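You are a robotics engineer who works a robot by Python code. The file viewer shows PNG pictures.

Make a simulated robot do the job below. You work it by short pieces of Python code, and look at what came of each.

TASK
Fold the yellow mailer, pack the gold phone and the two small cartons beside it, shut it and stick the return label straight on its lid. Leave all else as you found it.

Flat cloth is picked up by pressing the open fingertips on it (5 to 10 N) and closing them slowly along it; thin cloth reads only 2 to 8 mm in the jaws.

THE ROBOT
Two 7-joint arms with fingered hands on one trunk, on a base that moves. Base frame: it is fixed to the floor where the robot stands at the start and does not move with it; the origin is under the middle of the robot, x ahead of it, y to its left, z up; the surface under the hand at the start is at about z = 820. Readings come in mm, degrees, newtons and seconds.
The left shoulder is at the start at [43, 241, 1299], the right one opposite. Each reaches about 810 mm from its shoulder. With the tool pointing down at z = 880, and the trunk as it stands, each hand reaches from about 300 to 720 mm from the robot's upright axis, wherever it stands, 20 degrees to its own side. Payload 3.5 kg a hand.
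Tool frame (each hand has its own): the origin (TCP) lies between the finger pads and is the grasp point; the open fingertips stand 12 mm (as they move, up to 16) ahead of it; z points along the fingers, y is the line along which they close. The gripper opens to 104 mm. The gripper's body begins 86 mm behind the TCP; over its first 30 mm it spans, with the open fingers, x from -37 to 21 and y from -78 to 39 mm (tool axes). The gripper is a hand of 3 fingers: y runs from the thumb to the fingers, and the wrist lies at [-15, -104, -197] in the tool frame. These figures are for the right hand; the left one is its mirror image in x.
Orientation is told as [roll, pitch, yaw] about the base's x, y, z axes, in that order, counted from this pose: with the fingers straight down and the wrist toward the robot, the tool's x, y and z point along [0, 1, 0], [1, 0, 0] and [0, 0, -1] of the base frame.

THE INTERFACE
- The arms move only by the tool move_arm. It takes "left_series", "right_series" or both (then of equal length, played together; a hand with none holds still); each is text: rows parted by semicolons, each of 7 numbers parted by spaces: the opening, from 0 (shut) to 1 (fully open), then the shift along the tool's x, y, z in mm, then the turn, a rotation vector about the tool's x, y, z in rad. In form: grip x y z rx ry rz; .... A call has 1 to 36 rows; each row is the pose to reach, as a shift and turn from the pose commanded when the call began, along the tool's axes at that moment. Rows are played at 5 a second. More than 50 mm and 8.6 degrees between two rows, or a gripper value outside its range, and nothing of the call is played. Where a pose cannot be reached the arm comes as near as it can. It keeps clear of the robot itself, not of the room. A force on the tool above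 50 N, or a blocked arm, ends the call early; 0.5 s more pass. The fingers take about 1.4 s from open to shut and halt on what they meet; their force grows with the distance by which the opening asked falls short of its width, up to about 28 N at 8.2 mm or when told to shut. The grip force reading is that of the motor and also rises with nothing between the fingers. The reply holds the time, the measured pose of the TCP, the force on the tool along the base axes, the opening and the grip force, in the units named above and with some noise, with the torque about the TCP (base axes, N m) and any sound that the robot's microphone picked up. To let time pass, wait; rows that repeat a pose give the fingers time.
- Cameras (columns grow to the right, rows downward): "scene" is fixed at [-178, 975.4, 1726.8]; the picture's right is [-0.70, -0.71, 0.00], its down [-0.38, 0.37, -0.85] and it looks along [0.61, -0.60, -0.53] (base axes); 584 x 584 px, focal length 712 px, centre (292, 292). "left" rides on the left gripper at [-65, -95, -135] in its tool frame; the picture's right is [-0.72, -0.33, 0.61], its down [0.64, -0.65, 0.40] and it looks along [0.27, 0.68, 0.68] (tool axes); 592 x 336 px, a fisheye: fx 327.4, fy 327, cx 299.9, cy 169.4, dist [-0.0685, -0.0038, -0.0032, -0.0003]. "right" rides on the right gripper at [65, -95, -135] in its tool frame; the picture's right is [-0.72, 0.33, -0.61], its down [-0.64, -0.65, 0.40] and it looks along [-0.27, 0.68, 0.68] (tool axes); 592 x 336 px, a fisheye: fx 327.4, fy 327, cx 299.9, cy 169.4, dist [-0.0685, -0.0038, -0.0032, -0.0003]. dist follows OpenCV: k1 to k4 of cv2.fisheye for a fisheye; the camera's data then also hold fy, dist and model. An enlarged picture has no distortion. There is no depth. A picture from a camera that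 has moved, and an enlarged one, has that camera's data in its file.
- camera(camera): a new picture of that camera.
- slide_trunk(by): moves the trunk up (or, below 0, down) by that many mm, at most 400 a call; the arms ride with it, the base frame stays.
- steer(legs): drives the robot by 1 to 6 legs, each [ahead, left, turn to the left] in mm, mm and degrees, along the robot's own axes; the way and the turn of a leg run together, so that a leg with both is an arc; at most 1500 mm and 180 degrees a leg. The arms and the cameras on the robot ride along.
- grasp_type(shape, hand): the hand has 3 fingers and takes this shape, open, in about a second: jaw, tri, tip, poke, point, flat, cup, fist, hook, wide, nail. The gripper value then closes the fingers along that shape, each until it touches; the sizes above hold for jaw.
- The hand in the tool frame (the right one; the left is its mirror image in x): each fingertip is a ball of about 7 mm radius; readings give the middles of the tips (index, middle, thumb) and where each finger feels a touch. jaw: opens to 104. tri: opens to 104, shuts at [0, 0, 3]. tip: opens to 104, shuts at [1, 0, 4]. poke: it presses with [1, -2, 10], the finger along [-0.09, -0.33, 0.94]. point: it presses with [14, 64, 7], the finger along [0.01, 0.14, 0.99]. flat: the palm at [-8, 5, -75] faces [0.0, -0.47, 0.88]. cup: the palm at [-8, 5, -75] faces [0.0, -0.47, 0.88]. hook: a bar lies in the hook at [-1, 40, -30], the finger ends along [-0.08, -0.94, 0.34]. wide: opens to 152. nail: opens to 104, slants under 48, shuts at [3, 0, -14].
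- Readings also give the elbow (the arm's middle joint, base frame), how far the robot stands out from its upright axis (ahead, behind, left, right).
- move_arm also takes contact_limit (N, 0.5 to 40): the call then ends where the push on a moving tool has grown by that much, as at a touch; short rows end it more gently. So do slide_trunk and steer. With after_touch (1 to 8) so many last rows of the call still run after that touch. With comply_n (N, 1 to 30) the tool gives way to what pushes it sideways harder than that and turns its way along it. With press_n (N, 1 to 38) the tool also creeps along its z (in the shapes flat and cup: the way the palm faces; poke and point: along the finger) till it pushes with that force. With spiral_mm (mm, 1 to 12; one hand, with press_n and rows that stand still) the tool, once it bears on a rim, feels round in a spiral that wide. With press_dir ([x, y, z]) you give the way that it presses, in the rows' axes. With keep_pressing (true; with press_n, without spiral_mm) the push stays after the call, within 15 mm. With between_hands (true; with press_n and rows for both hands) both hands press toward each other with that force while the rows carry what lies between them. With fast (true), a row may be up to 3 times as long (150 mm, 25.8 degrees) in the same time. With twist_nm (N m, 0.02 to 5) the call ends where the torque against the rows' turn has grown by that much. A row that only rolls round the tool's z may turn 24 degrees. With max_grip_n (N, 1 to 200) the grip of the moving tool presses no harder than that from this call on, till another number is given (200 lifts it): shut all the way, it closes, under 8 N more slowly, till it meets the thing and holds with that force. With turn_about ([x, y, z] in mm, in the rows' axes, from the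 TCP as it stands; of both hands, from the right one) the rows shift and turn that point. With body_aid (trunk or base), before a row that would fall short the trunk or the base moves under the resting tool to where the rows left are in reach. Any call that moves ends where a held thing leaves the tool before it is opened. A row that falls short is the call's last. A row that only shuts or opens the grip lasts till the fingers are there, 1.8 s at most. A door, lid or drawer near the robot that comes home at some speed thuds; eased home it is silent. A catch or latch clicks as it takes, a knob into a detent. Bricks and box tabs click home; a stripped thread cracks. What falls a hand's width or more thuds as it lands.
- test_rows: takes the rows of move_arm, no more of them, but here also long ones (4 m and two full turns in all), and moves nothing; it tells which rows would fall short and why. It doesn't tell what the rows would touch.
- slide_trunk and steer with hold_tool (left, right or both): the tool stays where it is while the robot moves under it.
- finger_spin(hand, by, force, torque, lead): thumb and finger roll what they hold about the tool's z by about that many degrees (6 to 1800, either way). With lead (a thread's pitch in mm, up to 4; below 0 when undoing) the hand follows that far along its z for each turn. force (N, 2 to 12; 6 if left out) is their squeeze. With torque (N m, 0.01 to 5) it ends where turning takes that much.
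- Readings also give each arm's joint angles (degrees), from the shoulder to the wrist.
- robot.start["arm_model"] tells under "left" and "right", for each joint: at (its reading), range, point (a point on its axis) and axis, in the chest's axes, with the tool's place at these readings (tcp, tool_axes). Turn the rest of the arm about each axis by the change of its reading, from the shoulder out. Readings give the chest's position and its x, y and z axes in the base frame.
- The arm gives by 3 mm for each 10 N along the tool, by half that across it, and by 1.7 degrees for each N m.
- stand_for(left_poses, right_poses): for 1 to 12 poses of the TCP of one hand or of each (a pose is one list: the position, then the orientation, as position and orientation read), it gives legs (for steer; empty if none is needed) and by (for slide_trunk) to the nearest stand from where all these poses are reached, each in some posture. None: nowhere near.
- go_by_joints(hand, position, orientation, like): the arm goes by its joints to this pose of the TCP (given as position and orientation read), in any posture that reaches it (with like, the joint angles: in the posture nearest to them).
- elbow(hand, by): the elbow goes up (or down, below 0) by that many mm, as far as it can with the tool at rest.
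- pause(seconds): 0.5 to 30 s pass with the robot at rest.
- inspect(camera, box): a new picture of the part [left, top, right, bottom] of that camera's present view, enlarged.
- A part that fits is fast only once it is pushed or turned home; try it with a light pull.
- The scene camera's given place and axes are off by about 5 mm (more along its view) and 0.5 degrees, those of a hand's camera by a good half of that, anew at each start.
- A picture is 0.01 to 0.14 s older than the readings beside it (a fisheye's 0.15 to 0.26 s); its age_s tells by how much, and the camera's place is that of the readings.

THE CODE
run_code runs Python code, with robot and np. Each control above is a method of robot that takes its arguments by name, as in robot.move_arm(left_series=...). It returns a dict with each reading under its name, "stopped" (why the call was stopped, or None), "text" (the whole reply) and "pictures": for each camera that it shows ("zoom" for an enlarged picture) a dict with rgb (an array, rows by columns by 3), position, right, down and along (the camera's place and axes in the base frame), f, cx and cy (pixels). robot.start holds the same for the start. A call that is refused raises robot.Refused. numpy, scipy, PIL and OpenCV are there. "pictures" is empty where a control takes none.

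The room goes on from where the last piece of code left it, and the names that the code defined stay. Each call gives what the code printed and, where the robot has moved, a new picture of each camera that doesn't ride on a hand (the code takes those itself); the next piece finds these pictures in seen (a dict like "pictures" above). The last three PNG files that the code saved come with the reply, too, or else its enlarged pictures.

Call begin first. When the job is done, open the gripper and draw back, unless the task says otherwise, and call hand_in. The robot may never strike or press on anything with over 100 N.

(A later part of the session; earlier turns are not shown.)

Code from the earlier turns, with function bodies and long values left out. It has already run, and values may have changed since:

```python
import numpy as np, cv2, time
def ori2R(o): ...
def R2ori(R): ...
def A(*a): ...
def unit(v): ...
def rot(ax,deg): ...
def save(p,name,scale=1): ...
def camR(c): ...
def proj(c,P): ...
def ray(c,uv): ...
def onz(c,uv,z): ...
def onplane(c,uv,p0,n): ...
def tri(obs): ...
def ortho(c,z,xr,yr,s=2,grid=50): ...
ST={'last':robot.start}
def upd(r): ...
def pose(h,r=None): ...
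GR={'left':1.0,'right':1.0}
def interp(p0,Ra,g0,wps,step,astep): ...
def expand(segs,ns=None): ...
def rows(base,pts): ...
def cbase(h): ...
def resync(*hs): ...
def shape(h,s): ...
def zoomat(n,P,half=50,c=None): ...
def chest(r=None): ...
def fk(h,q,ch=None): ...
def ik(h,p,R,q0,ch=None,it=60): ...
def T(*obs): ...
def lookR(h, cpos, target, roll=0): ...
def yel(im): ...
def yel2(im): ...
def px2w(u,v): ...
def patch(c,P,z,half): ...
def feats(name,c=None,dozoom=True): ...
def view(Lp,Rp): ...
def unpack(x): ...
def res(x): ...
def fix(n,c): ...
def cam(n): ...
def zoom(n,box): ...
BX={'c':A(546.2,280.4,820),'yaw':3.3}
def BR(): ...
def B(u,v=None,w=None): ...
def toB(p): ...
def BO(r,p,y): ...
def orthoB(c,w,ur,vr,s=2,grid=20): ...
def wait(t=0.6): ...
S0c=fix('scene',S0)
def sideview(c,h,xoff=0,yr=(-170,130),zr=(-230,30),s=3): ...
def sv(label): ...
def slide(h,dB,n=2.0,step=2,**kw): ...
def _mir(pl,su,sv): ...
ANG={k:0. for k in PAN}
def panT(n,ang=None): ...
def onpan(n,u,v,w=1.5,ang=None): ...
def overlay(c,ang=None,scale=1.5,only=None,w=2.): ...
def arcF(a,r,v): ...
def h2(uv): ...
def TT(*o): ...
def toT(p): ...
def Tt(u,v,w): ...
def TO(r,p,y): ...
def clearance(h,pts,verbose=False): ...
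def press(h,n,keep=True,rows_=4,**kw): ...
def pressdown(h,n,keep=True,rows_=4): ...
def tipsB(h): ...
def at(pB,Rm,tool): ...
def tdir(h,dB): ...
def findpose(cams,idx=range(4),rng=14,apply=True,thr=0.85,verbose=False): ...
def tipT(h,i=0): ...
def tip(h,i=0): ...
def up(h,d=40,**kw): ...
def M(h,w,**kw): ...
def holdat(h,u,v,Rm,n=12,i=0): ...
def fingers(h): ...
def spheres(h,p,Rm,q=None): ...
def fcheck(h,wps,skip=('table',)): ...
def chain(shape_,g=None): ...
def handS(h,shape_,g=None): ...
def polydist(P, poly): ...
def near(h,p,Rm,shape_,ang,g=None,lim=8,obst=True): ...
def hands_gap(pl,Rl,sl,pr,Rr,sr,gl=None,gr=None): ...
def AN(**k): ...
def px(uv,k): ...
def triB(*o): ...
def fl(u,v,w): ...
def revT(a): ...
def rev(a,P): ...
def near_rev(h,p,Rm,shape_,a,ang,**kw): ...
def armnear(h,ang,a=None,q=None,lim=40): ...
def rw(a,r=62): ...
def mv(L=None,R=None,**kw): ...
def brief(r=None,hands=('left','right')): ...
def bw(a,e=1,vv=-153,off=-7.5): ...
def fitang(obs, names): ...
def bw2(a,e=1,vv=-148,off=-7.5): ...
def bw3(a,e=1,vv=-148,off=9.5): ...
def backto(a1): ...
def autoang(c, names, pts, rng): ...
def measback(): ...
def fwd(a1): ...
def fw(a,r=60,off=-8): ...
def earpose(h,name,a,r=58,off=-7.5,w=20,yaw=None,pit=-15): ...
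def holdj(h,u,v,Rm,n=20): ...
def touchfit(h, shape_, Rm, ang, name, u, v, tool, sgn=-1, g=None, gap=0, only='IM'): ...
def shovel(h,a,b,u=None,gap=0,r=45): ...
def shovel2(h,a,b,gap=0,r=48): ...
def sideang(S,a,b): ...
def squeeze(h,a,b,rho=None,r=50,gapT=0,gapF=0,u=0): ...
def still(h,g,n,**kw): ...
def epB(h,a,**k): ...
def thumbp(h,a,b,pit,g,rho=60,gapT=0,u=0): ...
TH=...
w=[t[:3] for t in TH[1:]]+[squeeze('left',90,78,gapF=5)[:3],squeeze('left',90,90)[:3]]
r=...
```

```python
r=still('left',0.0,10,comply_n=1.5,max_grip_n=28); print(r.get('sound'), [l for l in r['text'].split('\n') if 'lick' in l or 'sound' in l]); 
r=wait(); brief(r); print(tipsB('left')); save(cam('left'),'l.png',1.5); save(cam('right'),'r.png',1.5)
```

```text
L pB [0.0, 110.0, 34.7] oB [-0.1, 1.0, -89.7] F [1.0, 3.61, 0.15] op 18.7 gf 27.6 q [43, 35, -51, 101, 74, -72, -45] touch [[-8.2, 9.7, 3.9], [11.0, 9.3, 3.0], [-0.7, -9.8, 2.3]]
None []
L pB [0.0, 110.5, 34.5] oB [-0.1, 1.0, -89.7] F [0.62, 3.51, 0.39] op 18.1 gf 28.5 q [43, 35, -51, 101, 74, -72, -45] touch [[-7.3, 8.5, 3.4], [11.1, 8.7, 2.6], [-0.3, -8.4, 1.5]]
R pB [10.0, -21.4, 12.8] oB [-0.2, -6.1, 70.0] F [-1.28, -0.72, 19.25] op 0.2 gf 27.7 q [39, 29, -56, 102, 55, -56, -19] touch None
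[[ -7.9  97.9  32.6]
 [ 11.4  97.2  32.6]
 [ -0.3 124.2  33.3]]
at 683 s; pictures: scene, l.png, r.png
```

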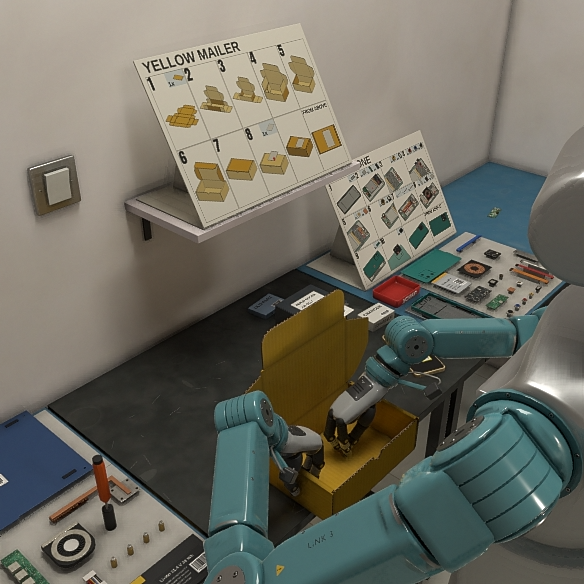

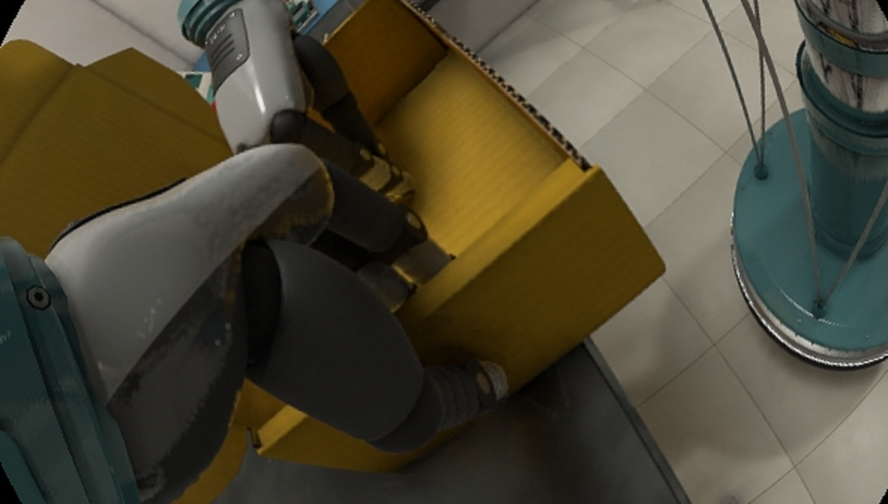

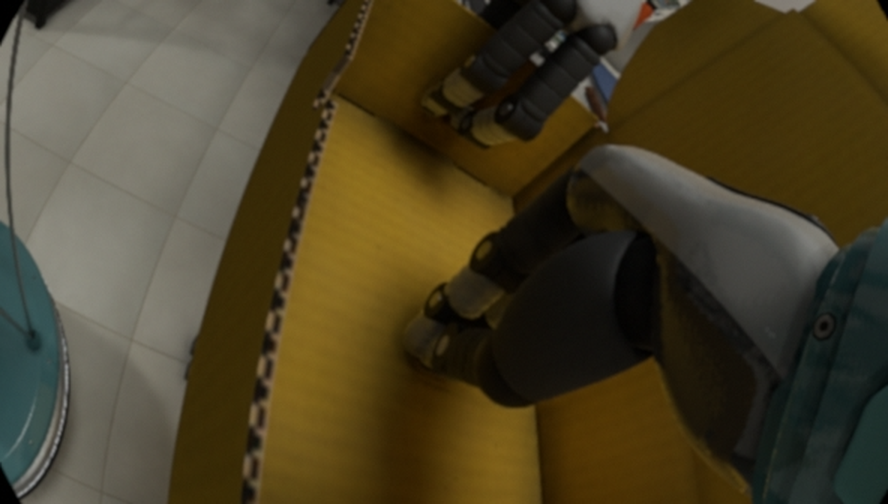

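```python
still('left',0,3,max_grip_n=7)
p,Rm=pose('left'); r=mv(L=(p+A(0,0,-18),Rm),step=3)
r=still('left',0.0,10,comply_n=1.5,max_grip_n=28); print([l for l in r['text'].split('\n') if 'lick' in l or 'sound' in l]); 
r=wait(); brief(r); print(tipsB('left')); save(cam('left'),'l.png',1.5); save(cam('right'),'r.png',1.5)
```

```text
L pB [-2.0, 111.3, 33.4] oB [0.0, 1.2, -89.7] F [-0.52, 5.37, -0.02] op 19.7 gf 7.4 q [43, 35, -51, 101, 74, -72, -45] touch [[-5.9, 5.0, 3.3], None, [0.3, -9.4, 1.5]]
L pB [-1.0, 109.7, 19.1] oB [0.2, 1.1, -89.9] F [-0.1, 4.6, 4.6] op 19.2 gf 7.2 q [42, 35, -52, 99, 74, -70, -46] touch [[-6.1, 6.9, 3.1], None, [0.4, -8.6, 2.2]]
L pB [0.1, 114.4, 18.5] oB [0.0, 1.1, -89.9] F [1.25, 3.27, 0.64] op 10.9 gf 27.9 q [42, 35, -51, 99, 74, -70, -47] touch [[-8.3, 4.9, 2.2], [11.2, 5.1, 2.0], [0.4, -4.7, 0.9]]
[]
L pB [0.2, 114.4, 18.5] oB [0.0, 1.1, -89.9] F [-0.22, 0.66, -0.18] op 10.9 gf 27.6 q [42, 35, -51, 98, 74, -70, -47] touch [[-8.2, 3.8, 3.0], [11.1, 5.2, 2.3], [-0.6, -4.1, 1.9]]
R pB [10.1, -21.5, 12.8] oB [-0.2, -6.1, 70.0] F [-1.1, -0.44, 18.86] op 0.2 gf 28.4 q [39, 29, -56, 102, 55, -56, -19] touch None
[[ -7.3 105.3  14.7]
 [ 11.1 103.9  17.7]
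 [ -0.3 123.1  17. ]]
at 690 s; pictures: scene, l.png, r.png
```

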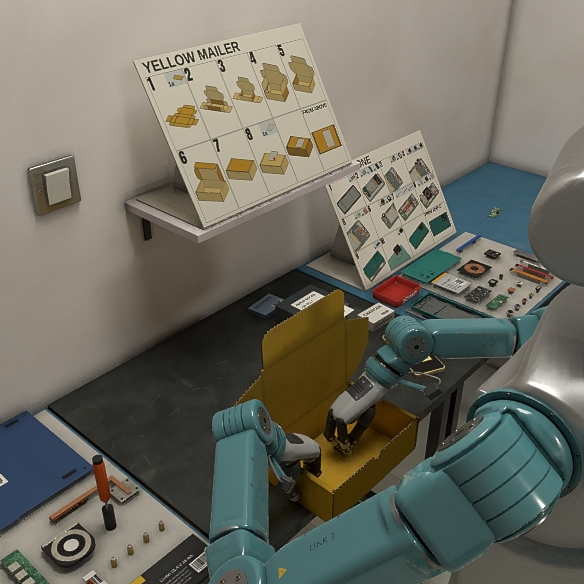

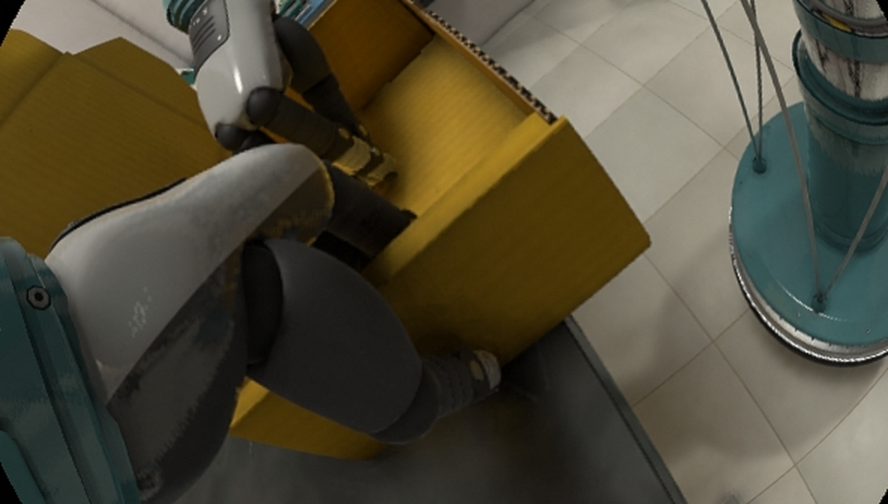

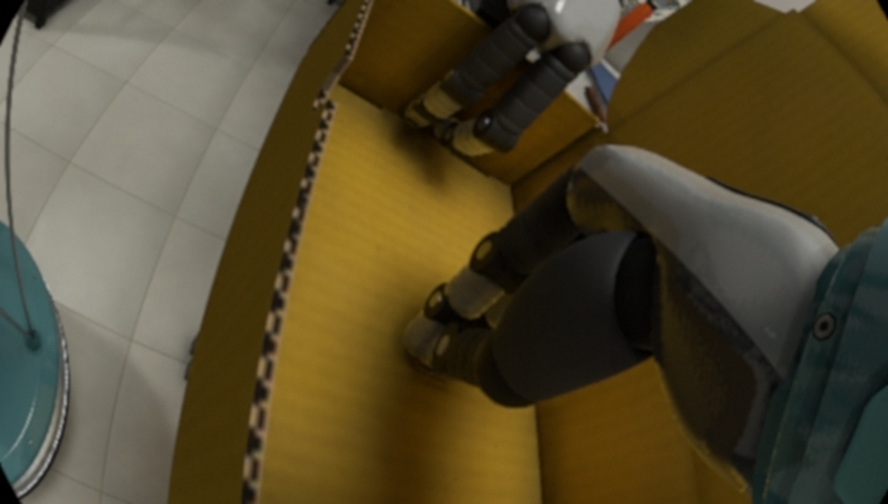

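```python
print(r['text'][:300])
zoomat('right',B(-39,109,2),45); zoomat('right',B(39,109,2),45); zoomat('left',B(-39,116,2),60)
```

```text
time_s: 689.7
left_position: [392.3, 387.4, 838.5]
left_orientation: [0.0, 1.1, -87.0]
left_contact_force: [-1.0, 1.0, -0.6]
left_mean force: [-0.22, 0.66, -0.18]
left_ft_torque: [-0.04, 0.01, 0.06]
left_opening: 10.9
left_finger_force: 27.6
left_shape: jaw
left_fingertips: [[-7.5, 9.1, 3.6], [10.9,
at 690 s; pictures: 802_zoom.png, 804_zoom.png, 806_zoom.png
```

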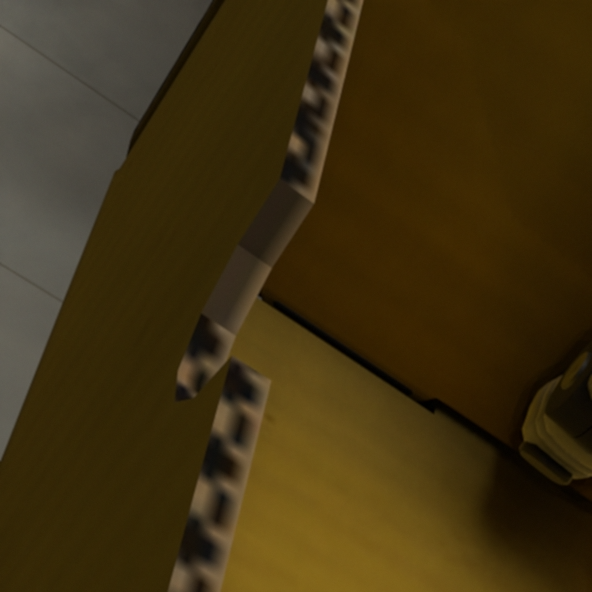

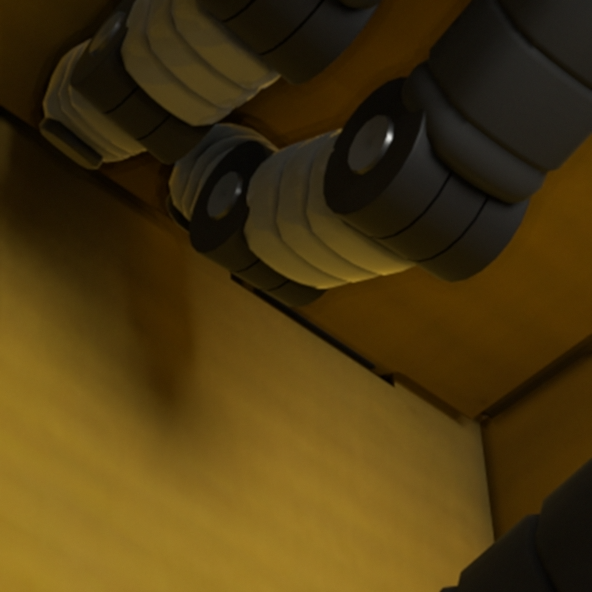

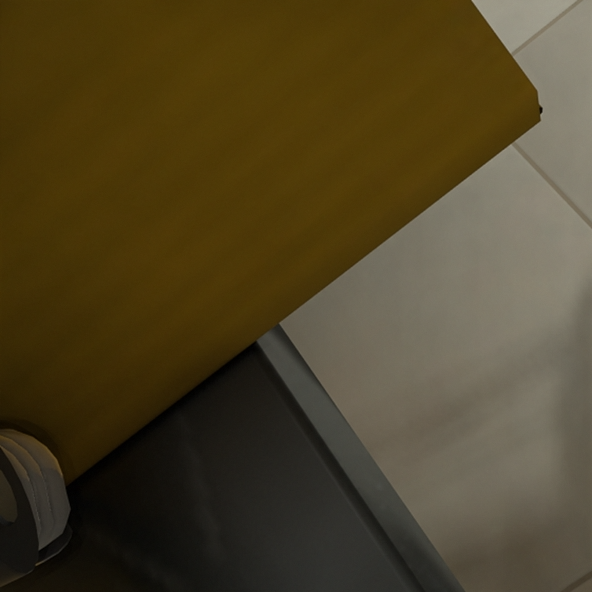

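```python
def snd(r): return [l for l in r['text'].split('\n') if not l.startswith(('left_','right_','time','trunk','robot x','stands','chest'))]
print(snd(r), list(r.keys()))
r=still('left',0.0,6,comply_n=1.5,max_grip_n=200); print(snd(r))
r=still('left',0.16,4); print(snd(r)); r=wait(); brief(r); print(snd(r))
zoomat('right',B(-39,109,2),45); zoomat('right',B(39,109,2),45)
```

```text
[] ['stopped', 'text', 'time_s', 'left_position', 'left_orientation', 'left_contact_force', 'left_mean force', 'left_ft_torque', 'left_opening', 'left_finger_force', 'left_shape', 'left_fingertips', 'left_touch', 'left_joint angles', 'left_elbow', 'right_position', 'right_orientation', 'right_contact_force', 'right_mean force', 'right_still pressing with', 'right_ft_torque', 'right_opening', 'right_finger_force', 'right_shape', 'right_fingertips', 'right_joint angles', 'right_elbow', 'trunk travel left (down, up)', 'robot x, y, heading', 'stands out', 'chest position', 'chest axes', 'pictures']
L pB [0.3, 114.5, 18.5] oB [0.0, 1.1, -89.9] F [-0.64, 0.43, -0.29] op 10.9 gf 28.3 q [42, 35, -51, 98, 74, -70, -47] touch [[-7.9, 4.3, 2.7], [10.3, 5.5, 1.2], [-0.1, -4.1, 1.3]]
["left joints allow a turn about the tool's z of: [150.0, -140.0]"]
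L pB [0.5, 114.3, 19.0] oB [0.1, 1.1, -90.0] F [-0.12, 0.3, -0.4] op 18.1 gf 0.0 q [42, 35, -51, 98, 74, -70, -47] touch None
  > heard: click, click
["left joints allow a turn about the tool's z of: [150.0, -140.0]", 'heard: click, click']
L pB [0.4, 114.3, 19.0] oB [0.0, 1.1, -90.0] F [0.16, 0.03, 0.08] op 18.0 gf 0.1 q [42, 35, -51, 98, 74, -70, -47] touch None
R pB [10.1, -21.5, 12.8] oB [-0.2, -6.1, 70.0] F [-1.16, -0.48, 18.94] op 0.2 gf 27.8 q [39, 29, -56, 102, 55, -56, -19] touch None
[]
at 693 s; pictures: scene, 811_zoom.png, 813_zoom.png
```

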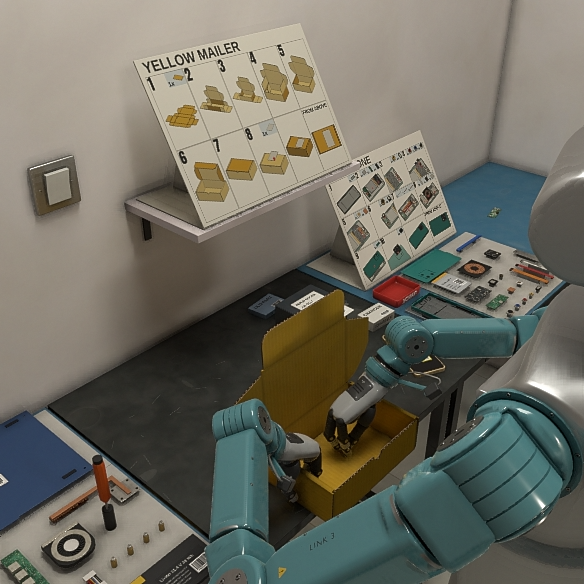

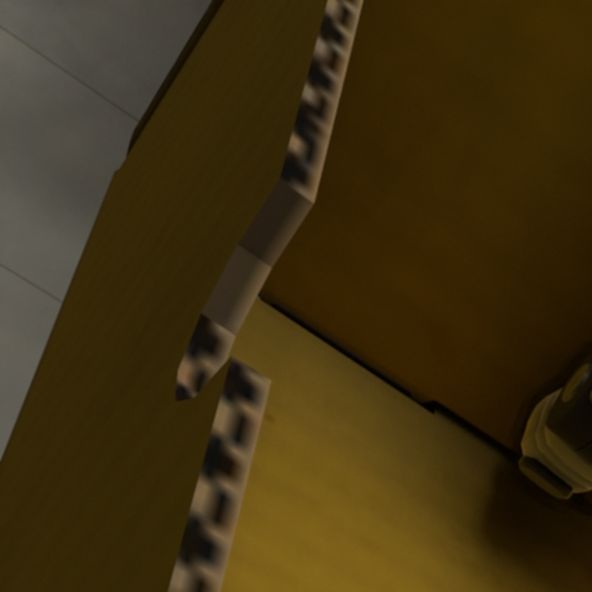

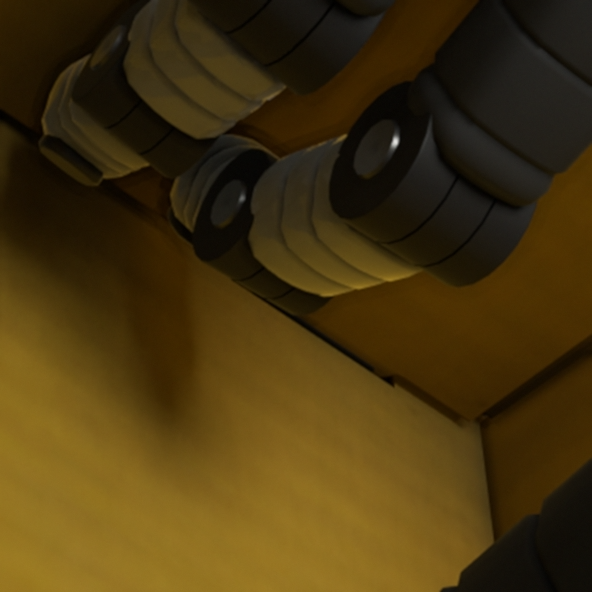

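```python
ANG.update(sideL=90,topL=90,innerL=90)
still('left',0.0,5,max_grip_n=20)
up('right',25); resync()
p,Rm=pose('right')
print(near('right',p+A(0,0,100),Rm,'jaw',ANG,g=0))
mv(R=[(p+BR()@A(-10,0,100),Rm),(B(-40,-200,170),BO(0,-5,50))],max_grip_n=200)
p,Rm=pose('left'); d=BR()@A(62,-20,0)
mv(L=(p+d+A(0,0,0.5),Rm),step=6)
BX['c']=BX['c']+d
wait(); cl=cam('left'); cr=cam('right'); cs=cam('scene')
save(overlay(cl),'l.png'); save(overlay(cr),'r.png'); save(overlay(cs,None,2)[500:1168,300:1000],'s.png'); print(toT(BX['c']))
```

```text
L pB [0.0, 113.9, 18.8] oB [0.0, 1.0, -90.0] F [-0.03, -0.78, 0.07] op 3.2 gf 19.7 q [42, 35, -51, 98, 75, -70, -47] touch [[-4.9, 4.1, 3.5], [10.5, 3.8, 4.5], [-0.3, -4.6, 2.7]]
!! off right 10.1 mm 0.8 deg
{}
R pB [-38.0, -199.0, 170.1] oB [0.2, -5.1, 50.3] F [-0.7, -0.5, -0.6] op 0.2 gf 27.8 q [31, 68, -29, 137, 71, -61, 5] touch None
L pB [63.1, 93.2, 18.5] oB [0.0, 1.0, -90.0] F [-0.5, -0.5, -0.7] op 2.1 gf 19.8 q [50, 26, -52, 81, 76, -72, -54] touch [[-6.2, 3.6, 3.8], [10.3, 3.6, 3.1], [0.2, -5.0, 3.0]]
[-86.63046327 -19.1072742    0.        ]
at 702 s; pictures: scene, l.png, r.png, s.png
```

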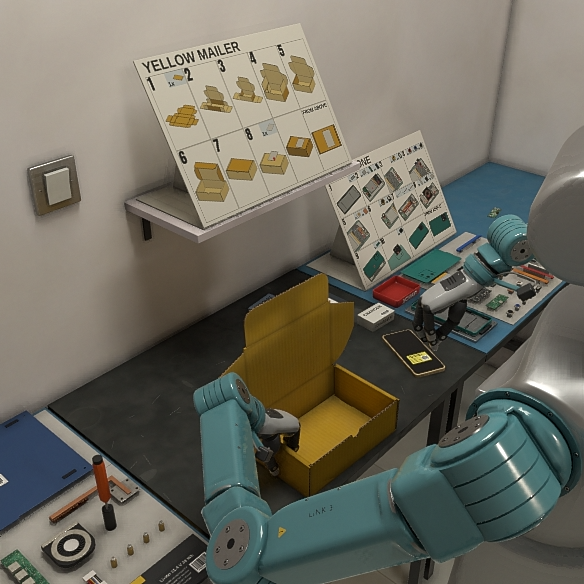

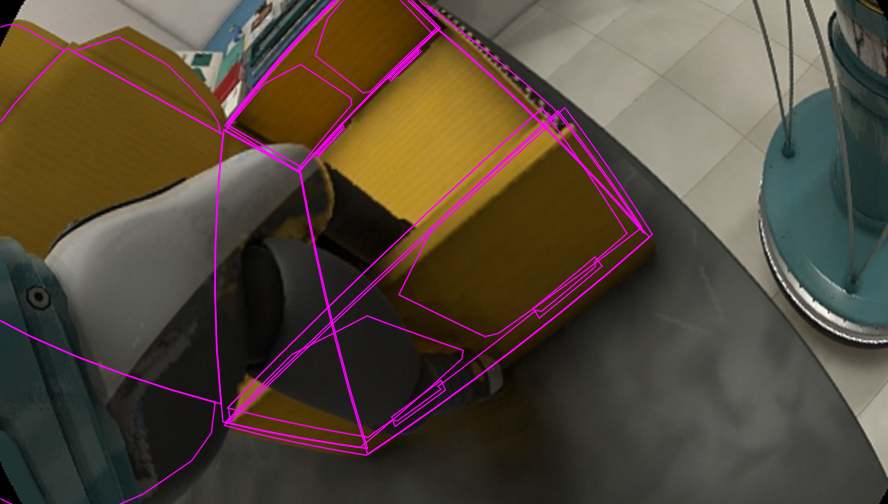

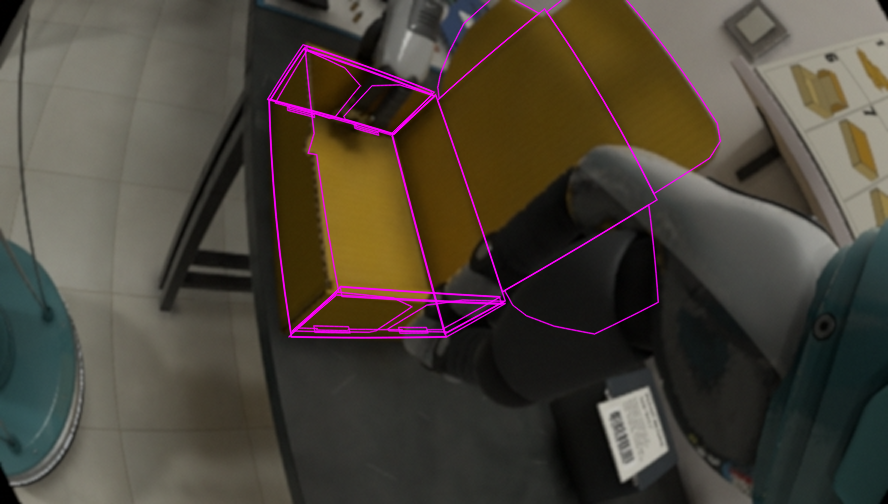

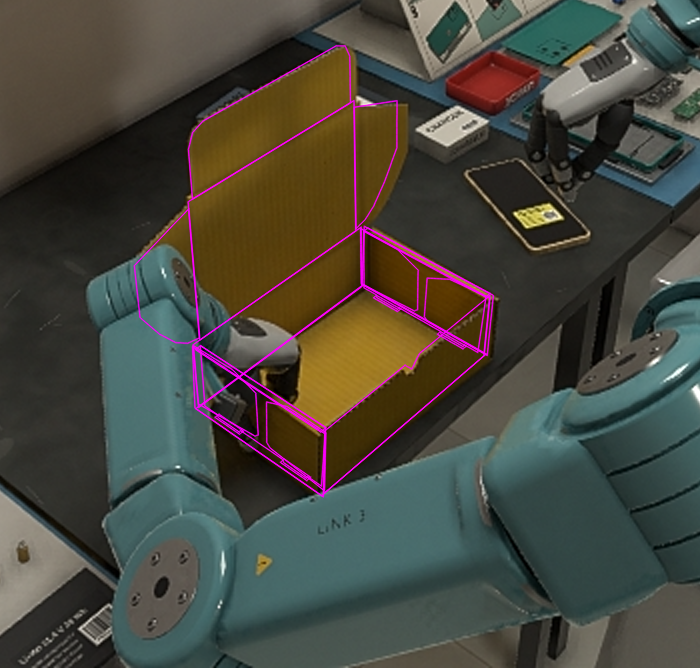

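```python
still('left',0.22,4,max_grip_n=200)
p,Rm=pose('left')
mv(L=[(p+A(0,0,85),Rm),(B(-70,190,190),BO(0,-5,-55))])
shape('right','jaw')
for cp,tg in [(Tt(-120,-420,260),Tt(-40,-360,0))]:
    p,Rm=lookR('right',cp,tg); print(toT(p).round(0),R2ori(Rm).round(0))
    mv(R=(p,Rm),test=True)
wait(); cl=cam('left'); cr=cam('right'); cs=cam('scene')
save(overlay(cl),'l.png'); save(overlay(cr),'r.png'); save(overlay(cs,None,2)[500:1168,300:1000],'s.png')
```

```text
L pB [1.1, 113.2, 18.4] oB [0.0, 1.0, -90.0] F [0.0, 0.08, 0.16] op 23.3 gf 0.1 q [50, 26, -52, 81, 76, -72, -54] touch None
L pB [-71.6, 191.4, 190.5] oB [-0.1, -5.1, -54.6] F [-0.6, -0.1, 0.3] op 23.2 gf 0.1 q [42, 54, -32, 130, 71, -73, 2] touch None
[ -97. -399.   85.] [31. 23. 21.]
  [chk] right {} reach 522 ikerr 0.2 [ 48.  55. -34.  64.  91. -84.  -8.]
every row is in reach
right fingertips at the last pose, as now bent (base frame): [[521.0, -97.0, 882.0], [523.0, -111.0, 873.0], [422.0, -142.0, 926.0]]
at 708 s; pictures: scene, l.png, r.png, s.png
```

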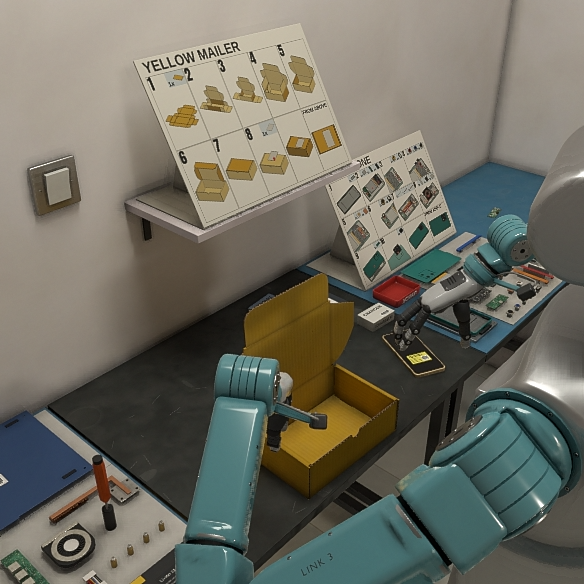

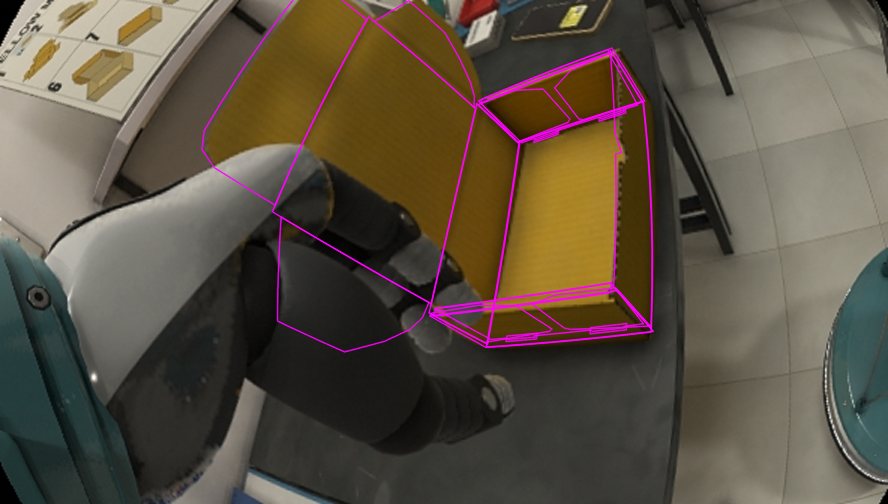

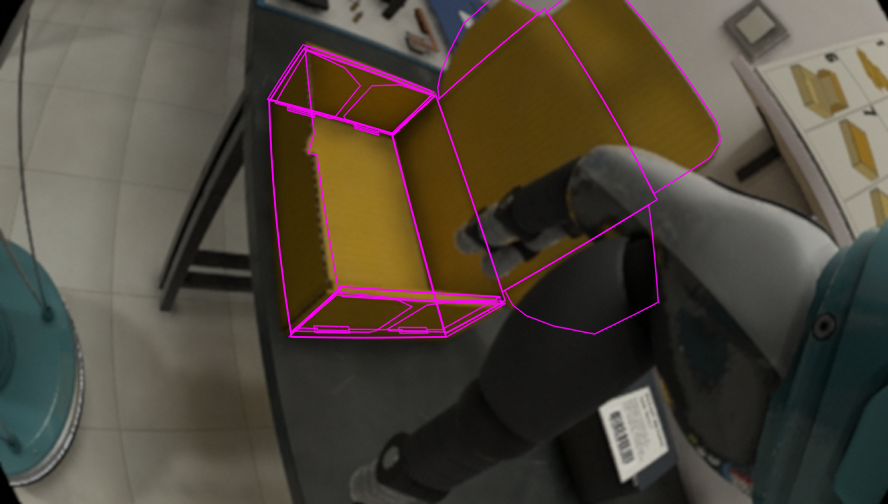

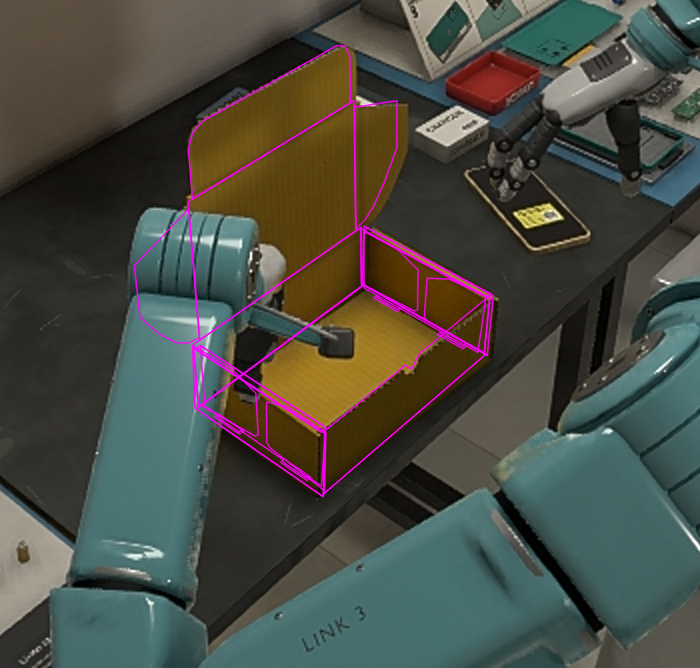

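```python
def look(h,cp,tg,roll=0,via=None):
    p,Rm=lookR(h,cp,tg,roll); print('look',toT(p).round(0),R2ori(Rm).round(0))
    M(h,([via] if via else [])+[(p,Rm)],quiet=True); wait(); return cam(h)
mv(R=(Tt(-80,-330,130),TO(0,0,20),0.0))
wait(); c1=cam('right'); save(c1,'a.png',1.5)
mv(R=(Tt(-75,-290,110),TO(25,18,10),0.0))
wait(); c2=cam('right'); save(c2,'b.png',1.5)
print(toT(c1['position']),toT(c2['position']))
```

```text
R pB [10.0, -310.3, 127.6] oB [0.4, 0.2, 20.6] F [0.6, -0.8, 0.4] op 13.3 gf 0.1 q [34, 64, -29, 110, 62, -63, 12] touch None
R pB [14.5, -270.1, 109.0] oB [25.4, 18.4, 10.7] F [-0.1, 0.9, 0.4] op 0.0 gf 28.3 q [44, 51, -31, 90, 76, -78, 20] touch None
[-193.61944456 -303.02552768  266.09447706] [-119.89400799 -297.53784283  284.28293455]
at 713 s; pictures: scene, a.png, b.png
```

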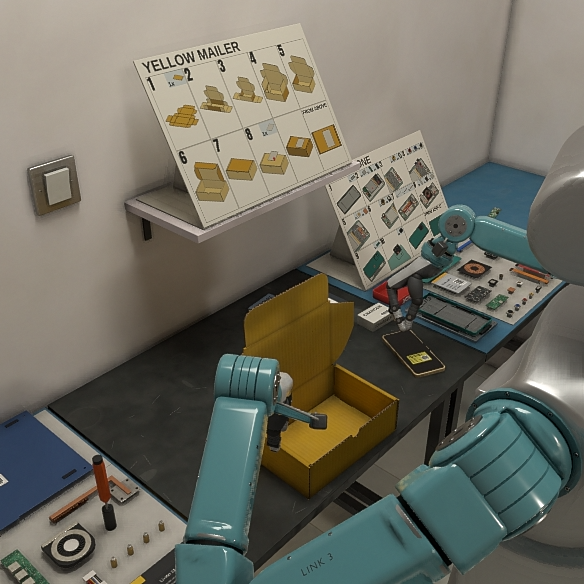

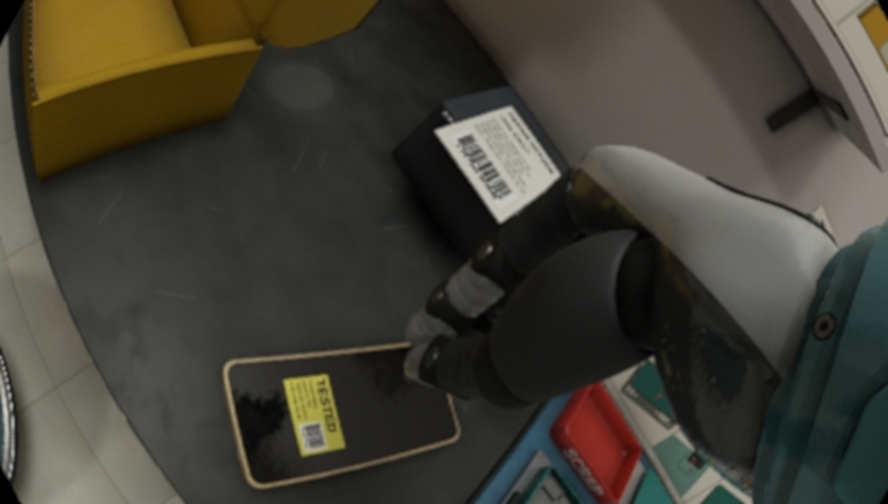

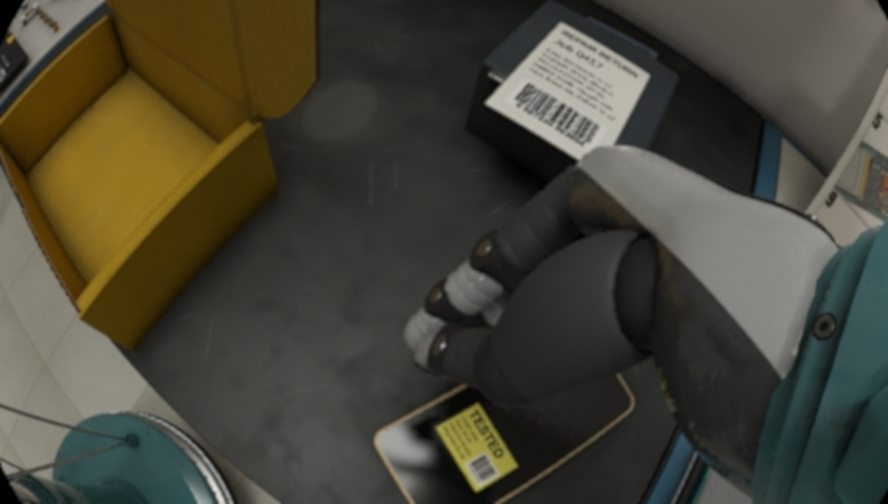

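```python
mv(R=(Tt(-55,-440,130),TO(20,10,10),0.0))
wait(); c3=cam('right'); save(c3,'a.png',1.5)
def orthoT(c,w,ur,vr,s=3,grid=20):
    old=dict(BX); BX['c']=Tt(0,0,0); BX['yaw']=3.3
    try: return orthoB(c,w,ur,vr,s,grid)
    finally: BX.update(old)
o=np.hstack([orthoT(c,8,(-160,110),(-450,-270),2.4) for c in (c1,c3,cs)]); save(o,'b.png')
```

```text
R pB [36.6, -419.9, 128.4] oB [20.2, 10.4, 10.4] F [0.1, 0.1, -0.2] op 0.0 gf 28.4 q [46, 58, -24, 70, 84, -77, -8] touch None
at 715 s; pictures: scene, a.png, b.png
```

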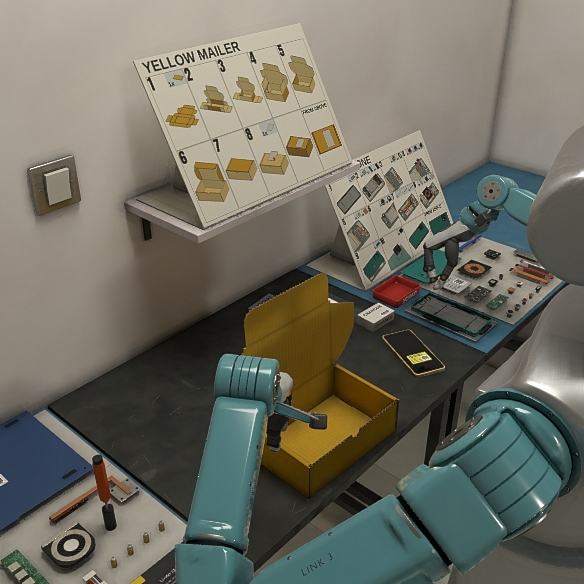

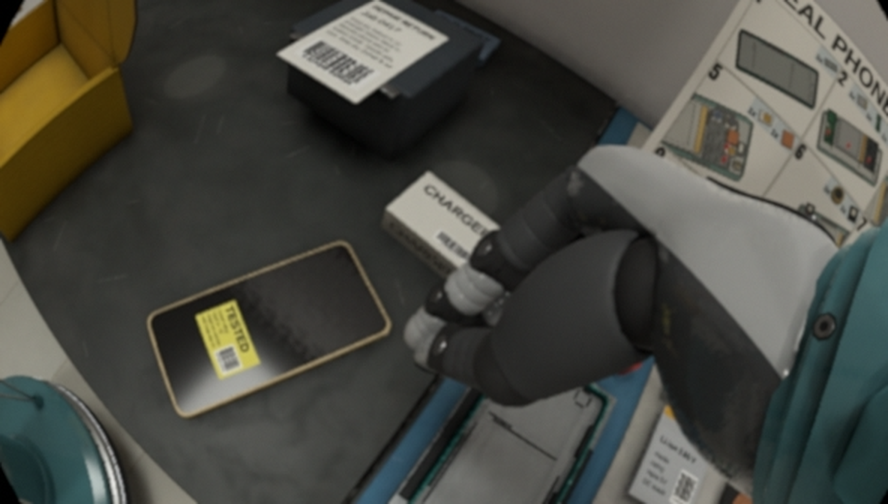

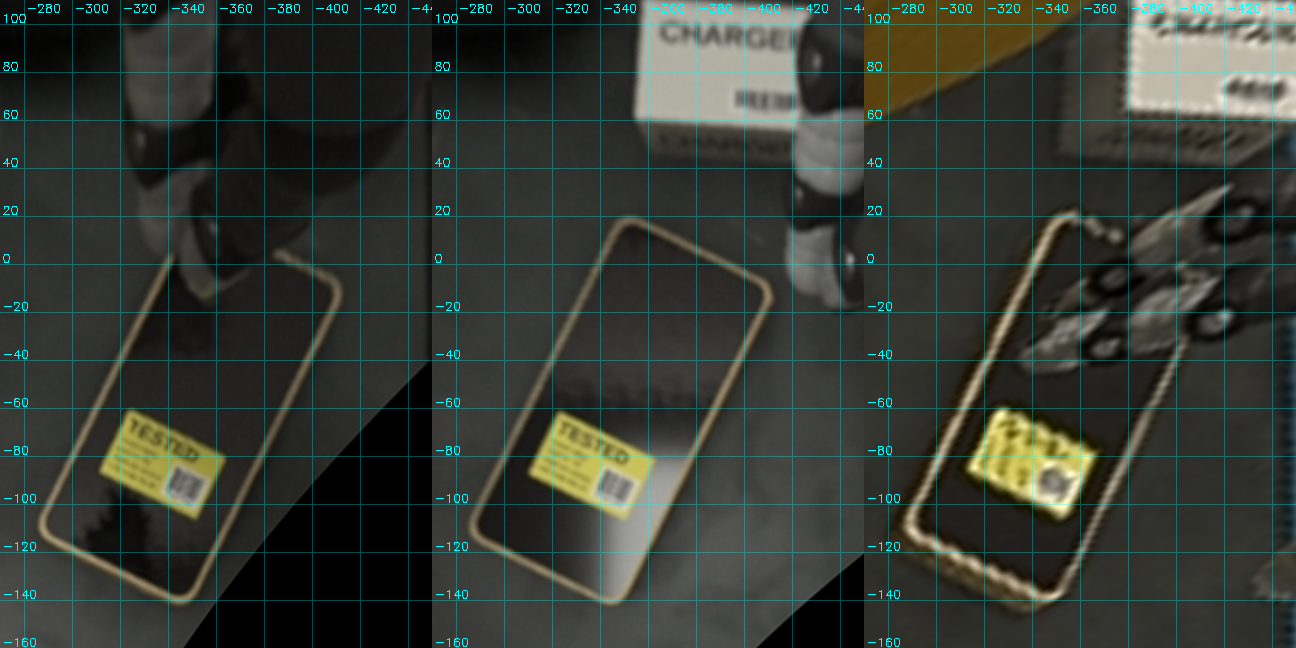

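```python
PH=dict(c=A(-61.2,-348.8),yaw=63.8)
mv(R=(Tt(10,-500,110),TO(10,0,20),0.0))
wait(); c4=cam('right'); save(c4,'a.png',1.5)
zs=zoomat('scene',Tt(70,-395,15),70); zr=zoomat('right',Tt(70,-395,15),70)
o=np.vstack([np.hstack([orthoT(c,w,(30,110),(-450,-340),4,10) for c in (zs,zr,c3)]) for w in (0,25)]); save(o,'b.png')
```

```text
R pB [102.0, -478.6, 108.6] oB [10.4, 0.3, 20.4] F [0.5, 0.1, 0.8] op 0.0 gf 28.0 q [65, 46, -26, 33, 79, -73, -48] touch None
at 717 s; pictures: scene, a.png, b.png
```

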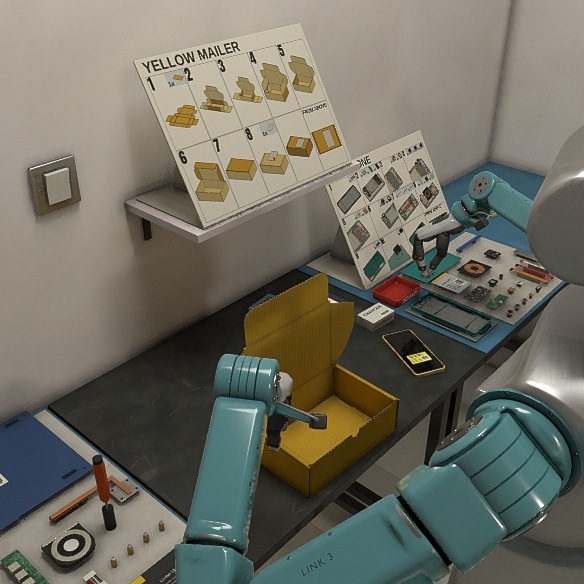

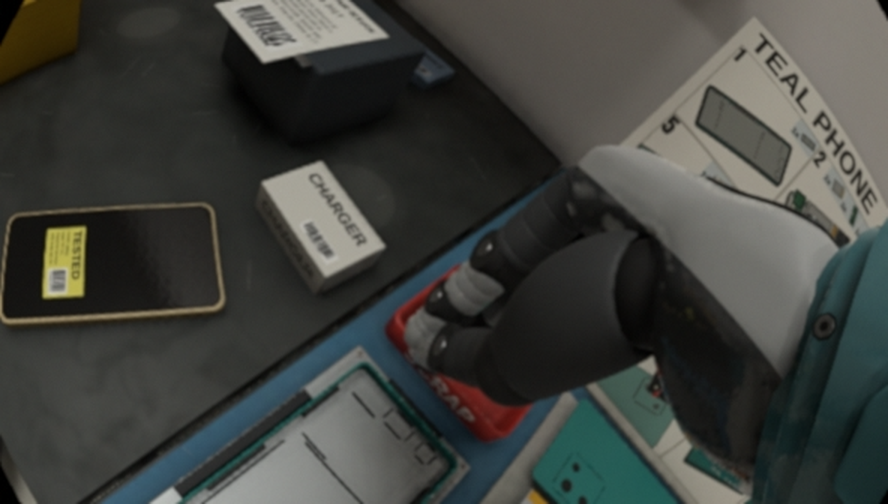

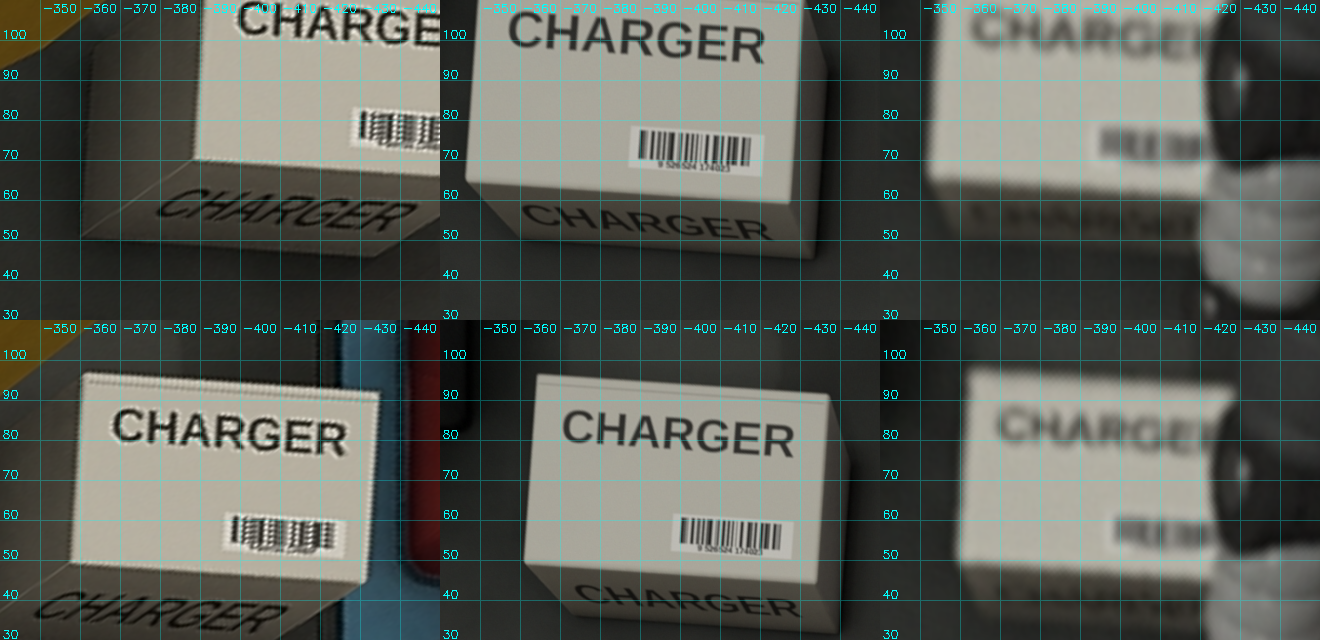

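```python
CG=dict(c=A(72,-398.3),yaw=-4)
zr2=zoomat('right',Tt(290,-290,10),80)
mv(R=(Tt(-60,-340,120),TO(0,0,50),1.0))
wait(); cr=cam('right'); cl=cam('left'); cs=cam('scene')
o=np.vstack([np.hstack([orthoT(c,w,(230,370),(-350,-190),3,10) for c in (S0c,zr2)]) for w in (0,16)]); save(o,'b.png')
save(overlay(cr),'r.png')
```

```text
R pB [28.2, -319.4, 119.5] oB [-0.1, 0.1, 50.4] F [-0.7, 0.9, -0.4] op 54.5 gf 0.1 q [40, 56, -26, 91, 83, -71, -36] touch None
at 720 s; pictures: scene, b.png, r.png
```

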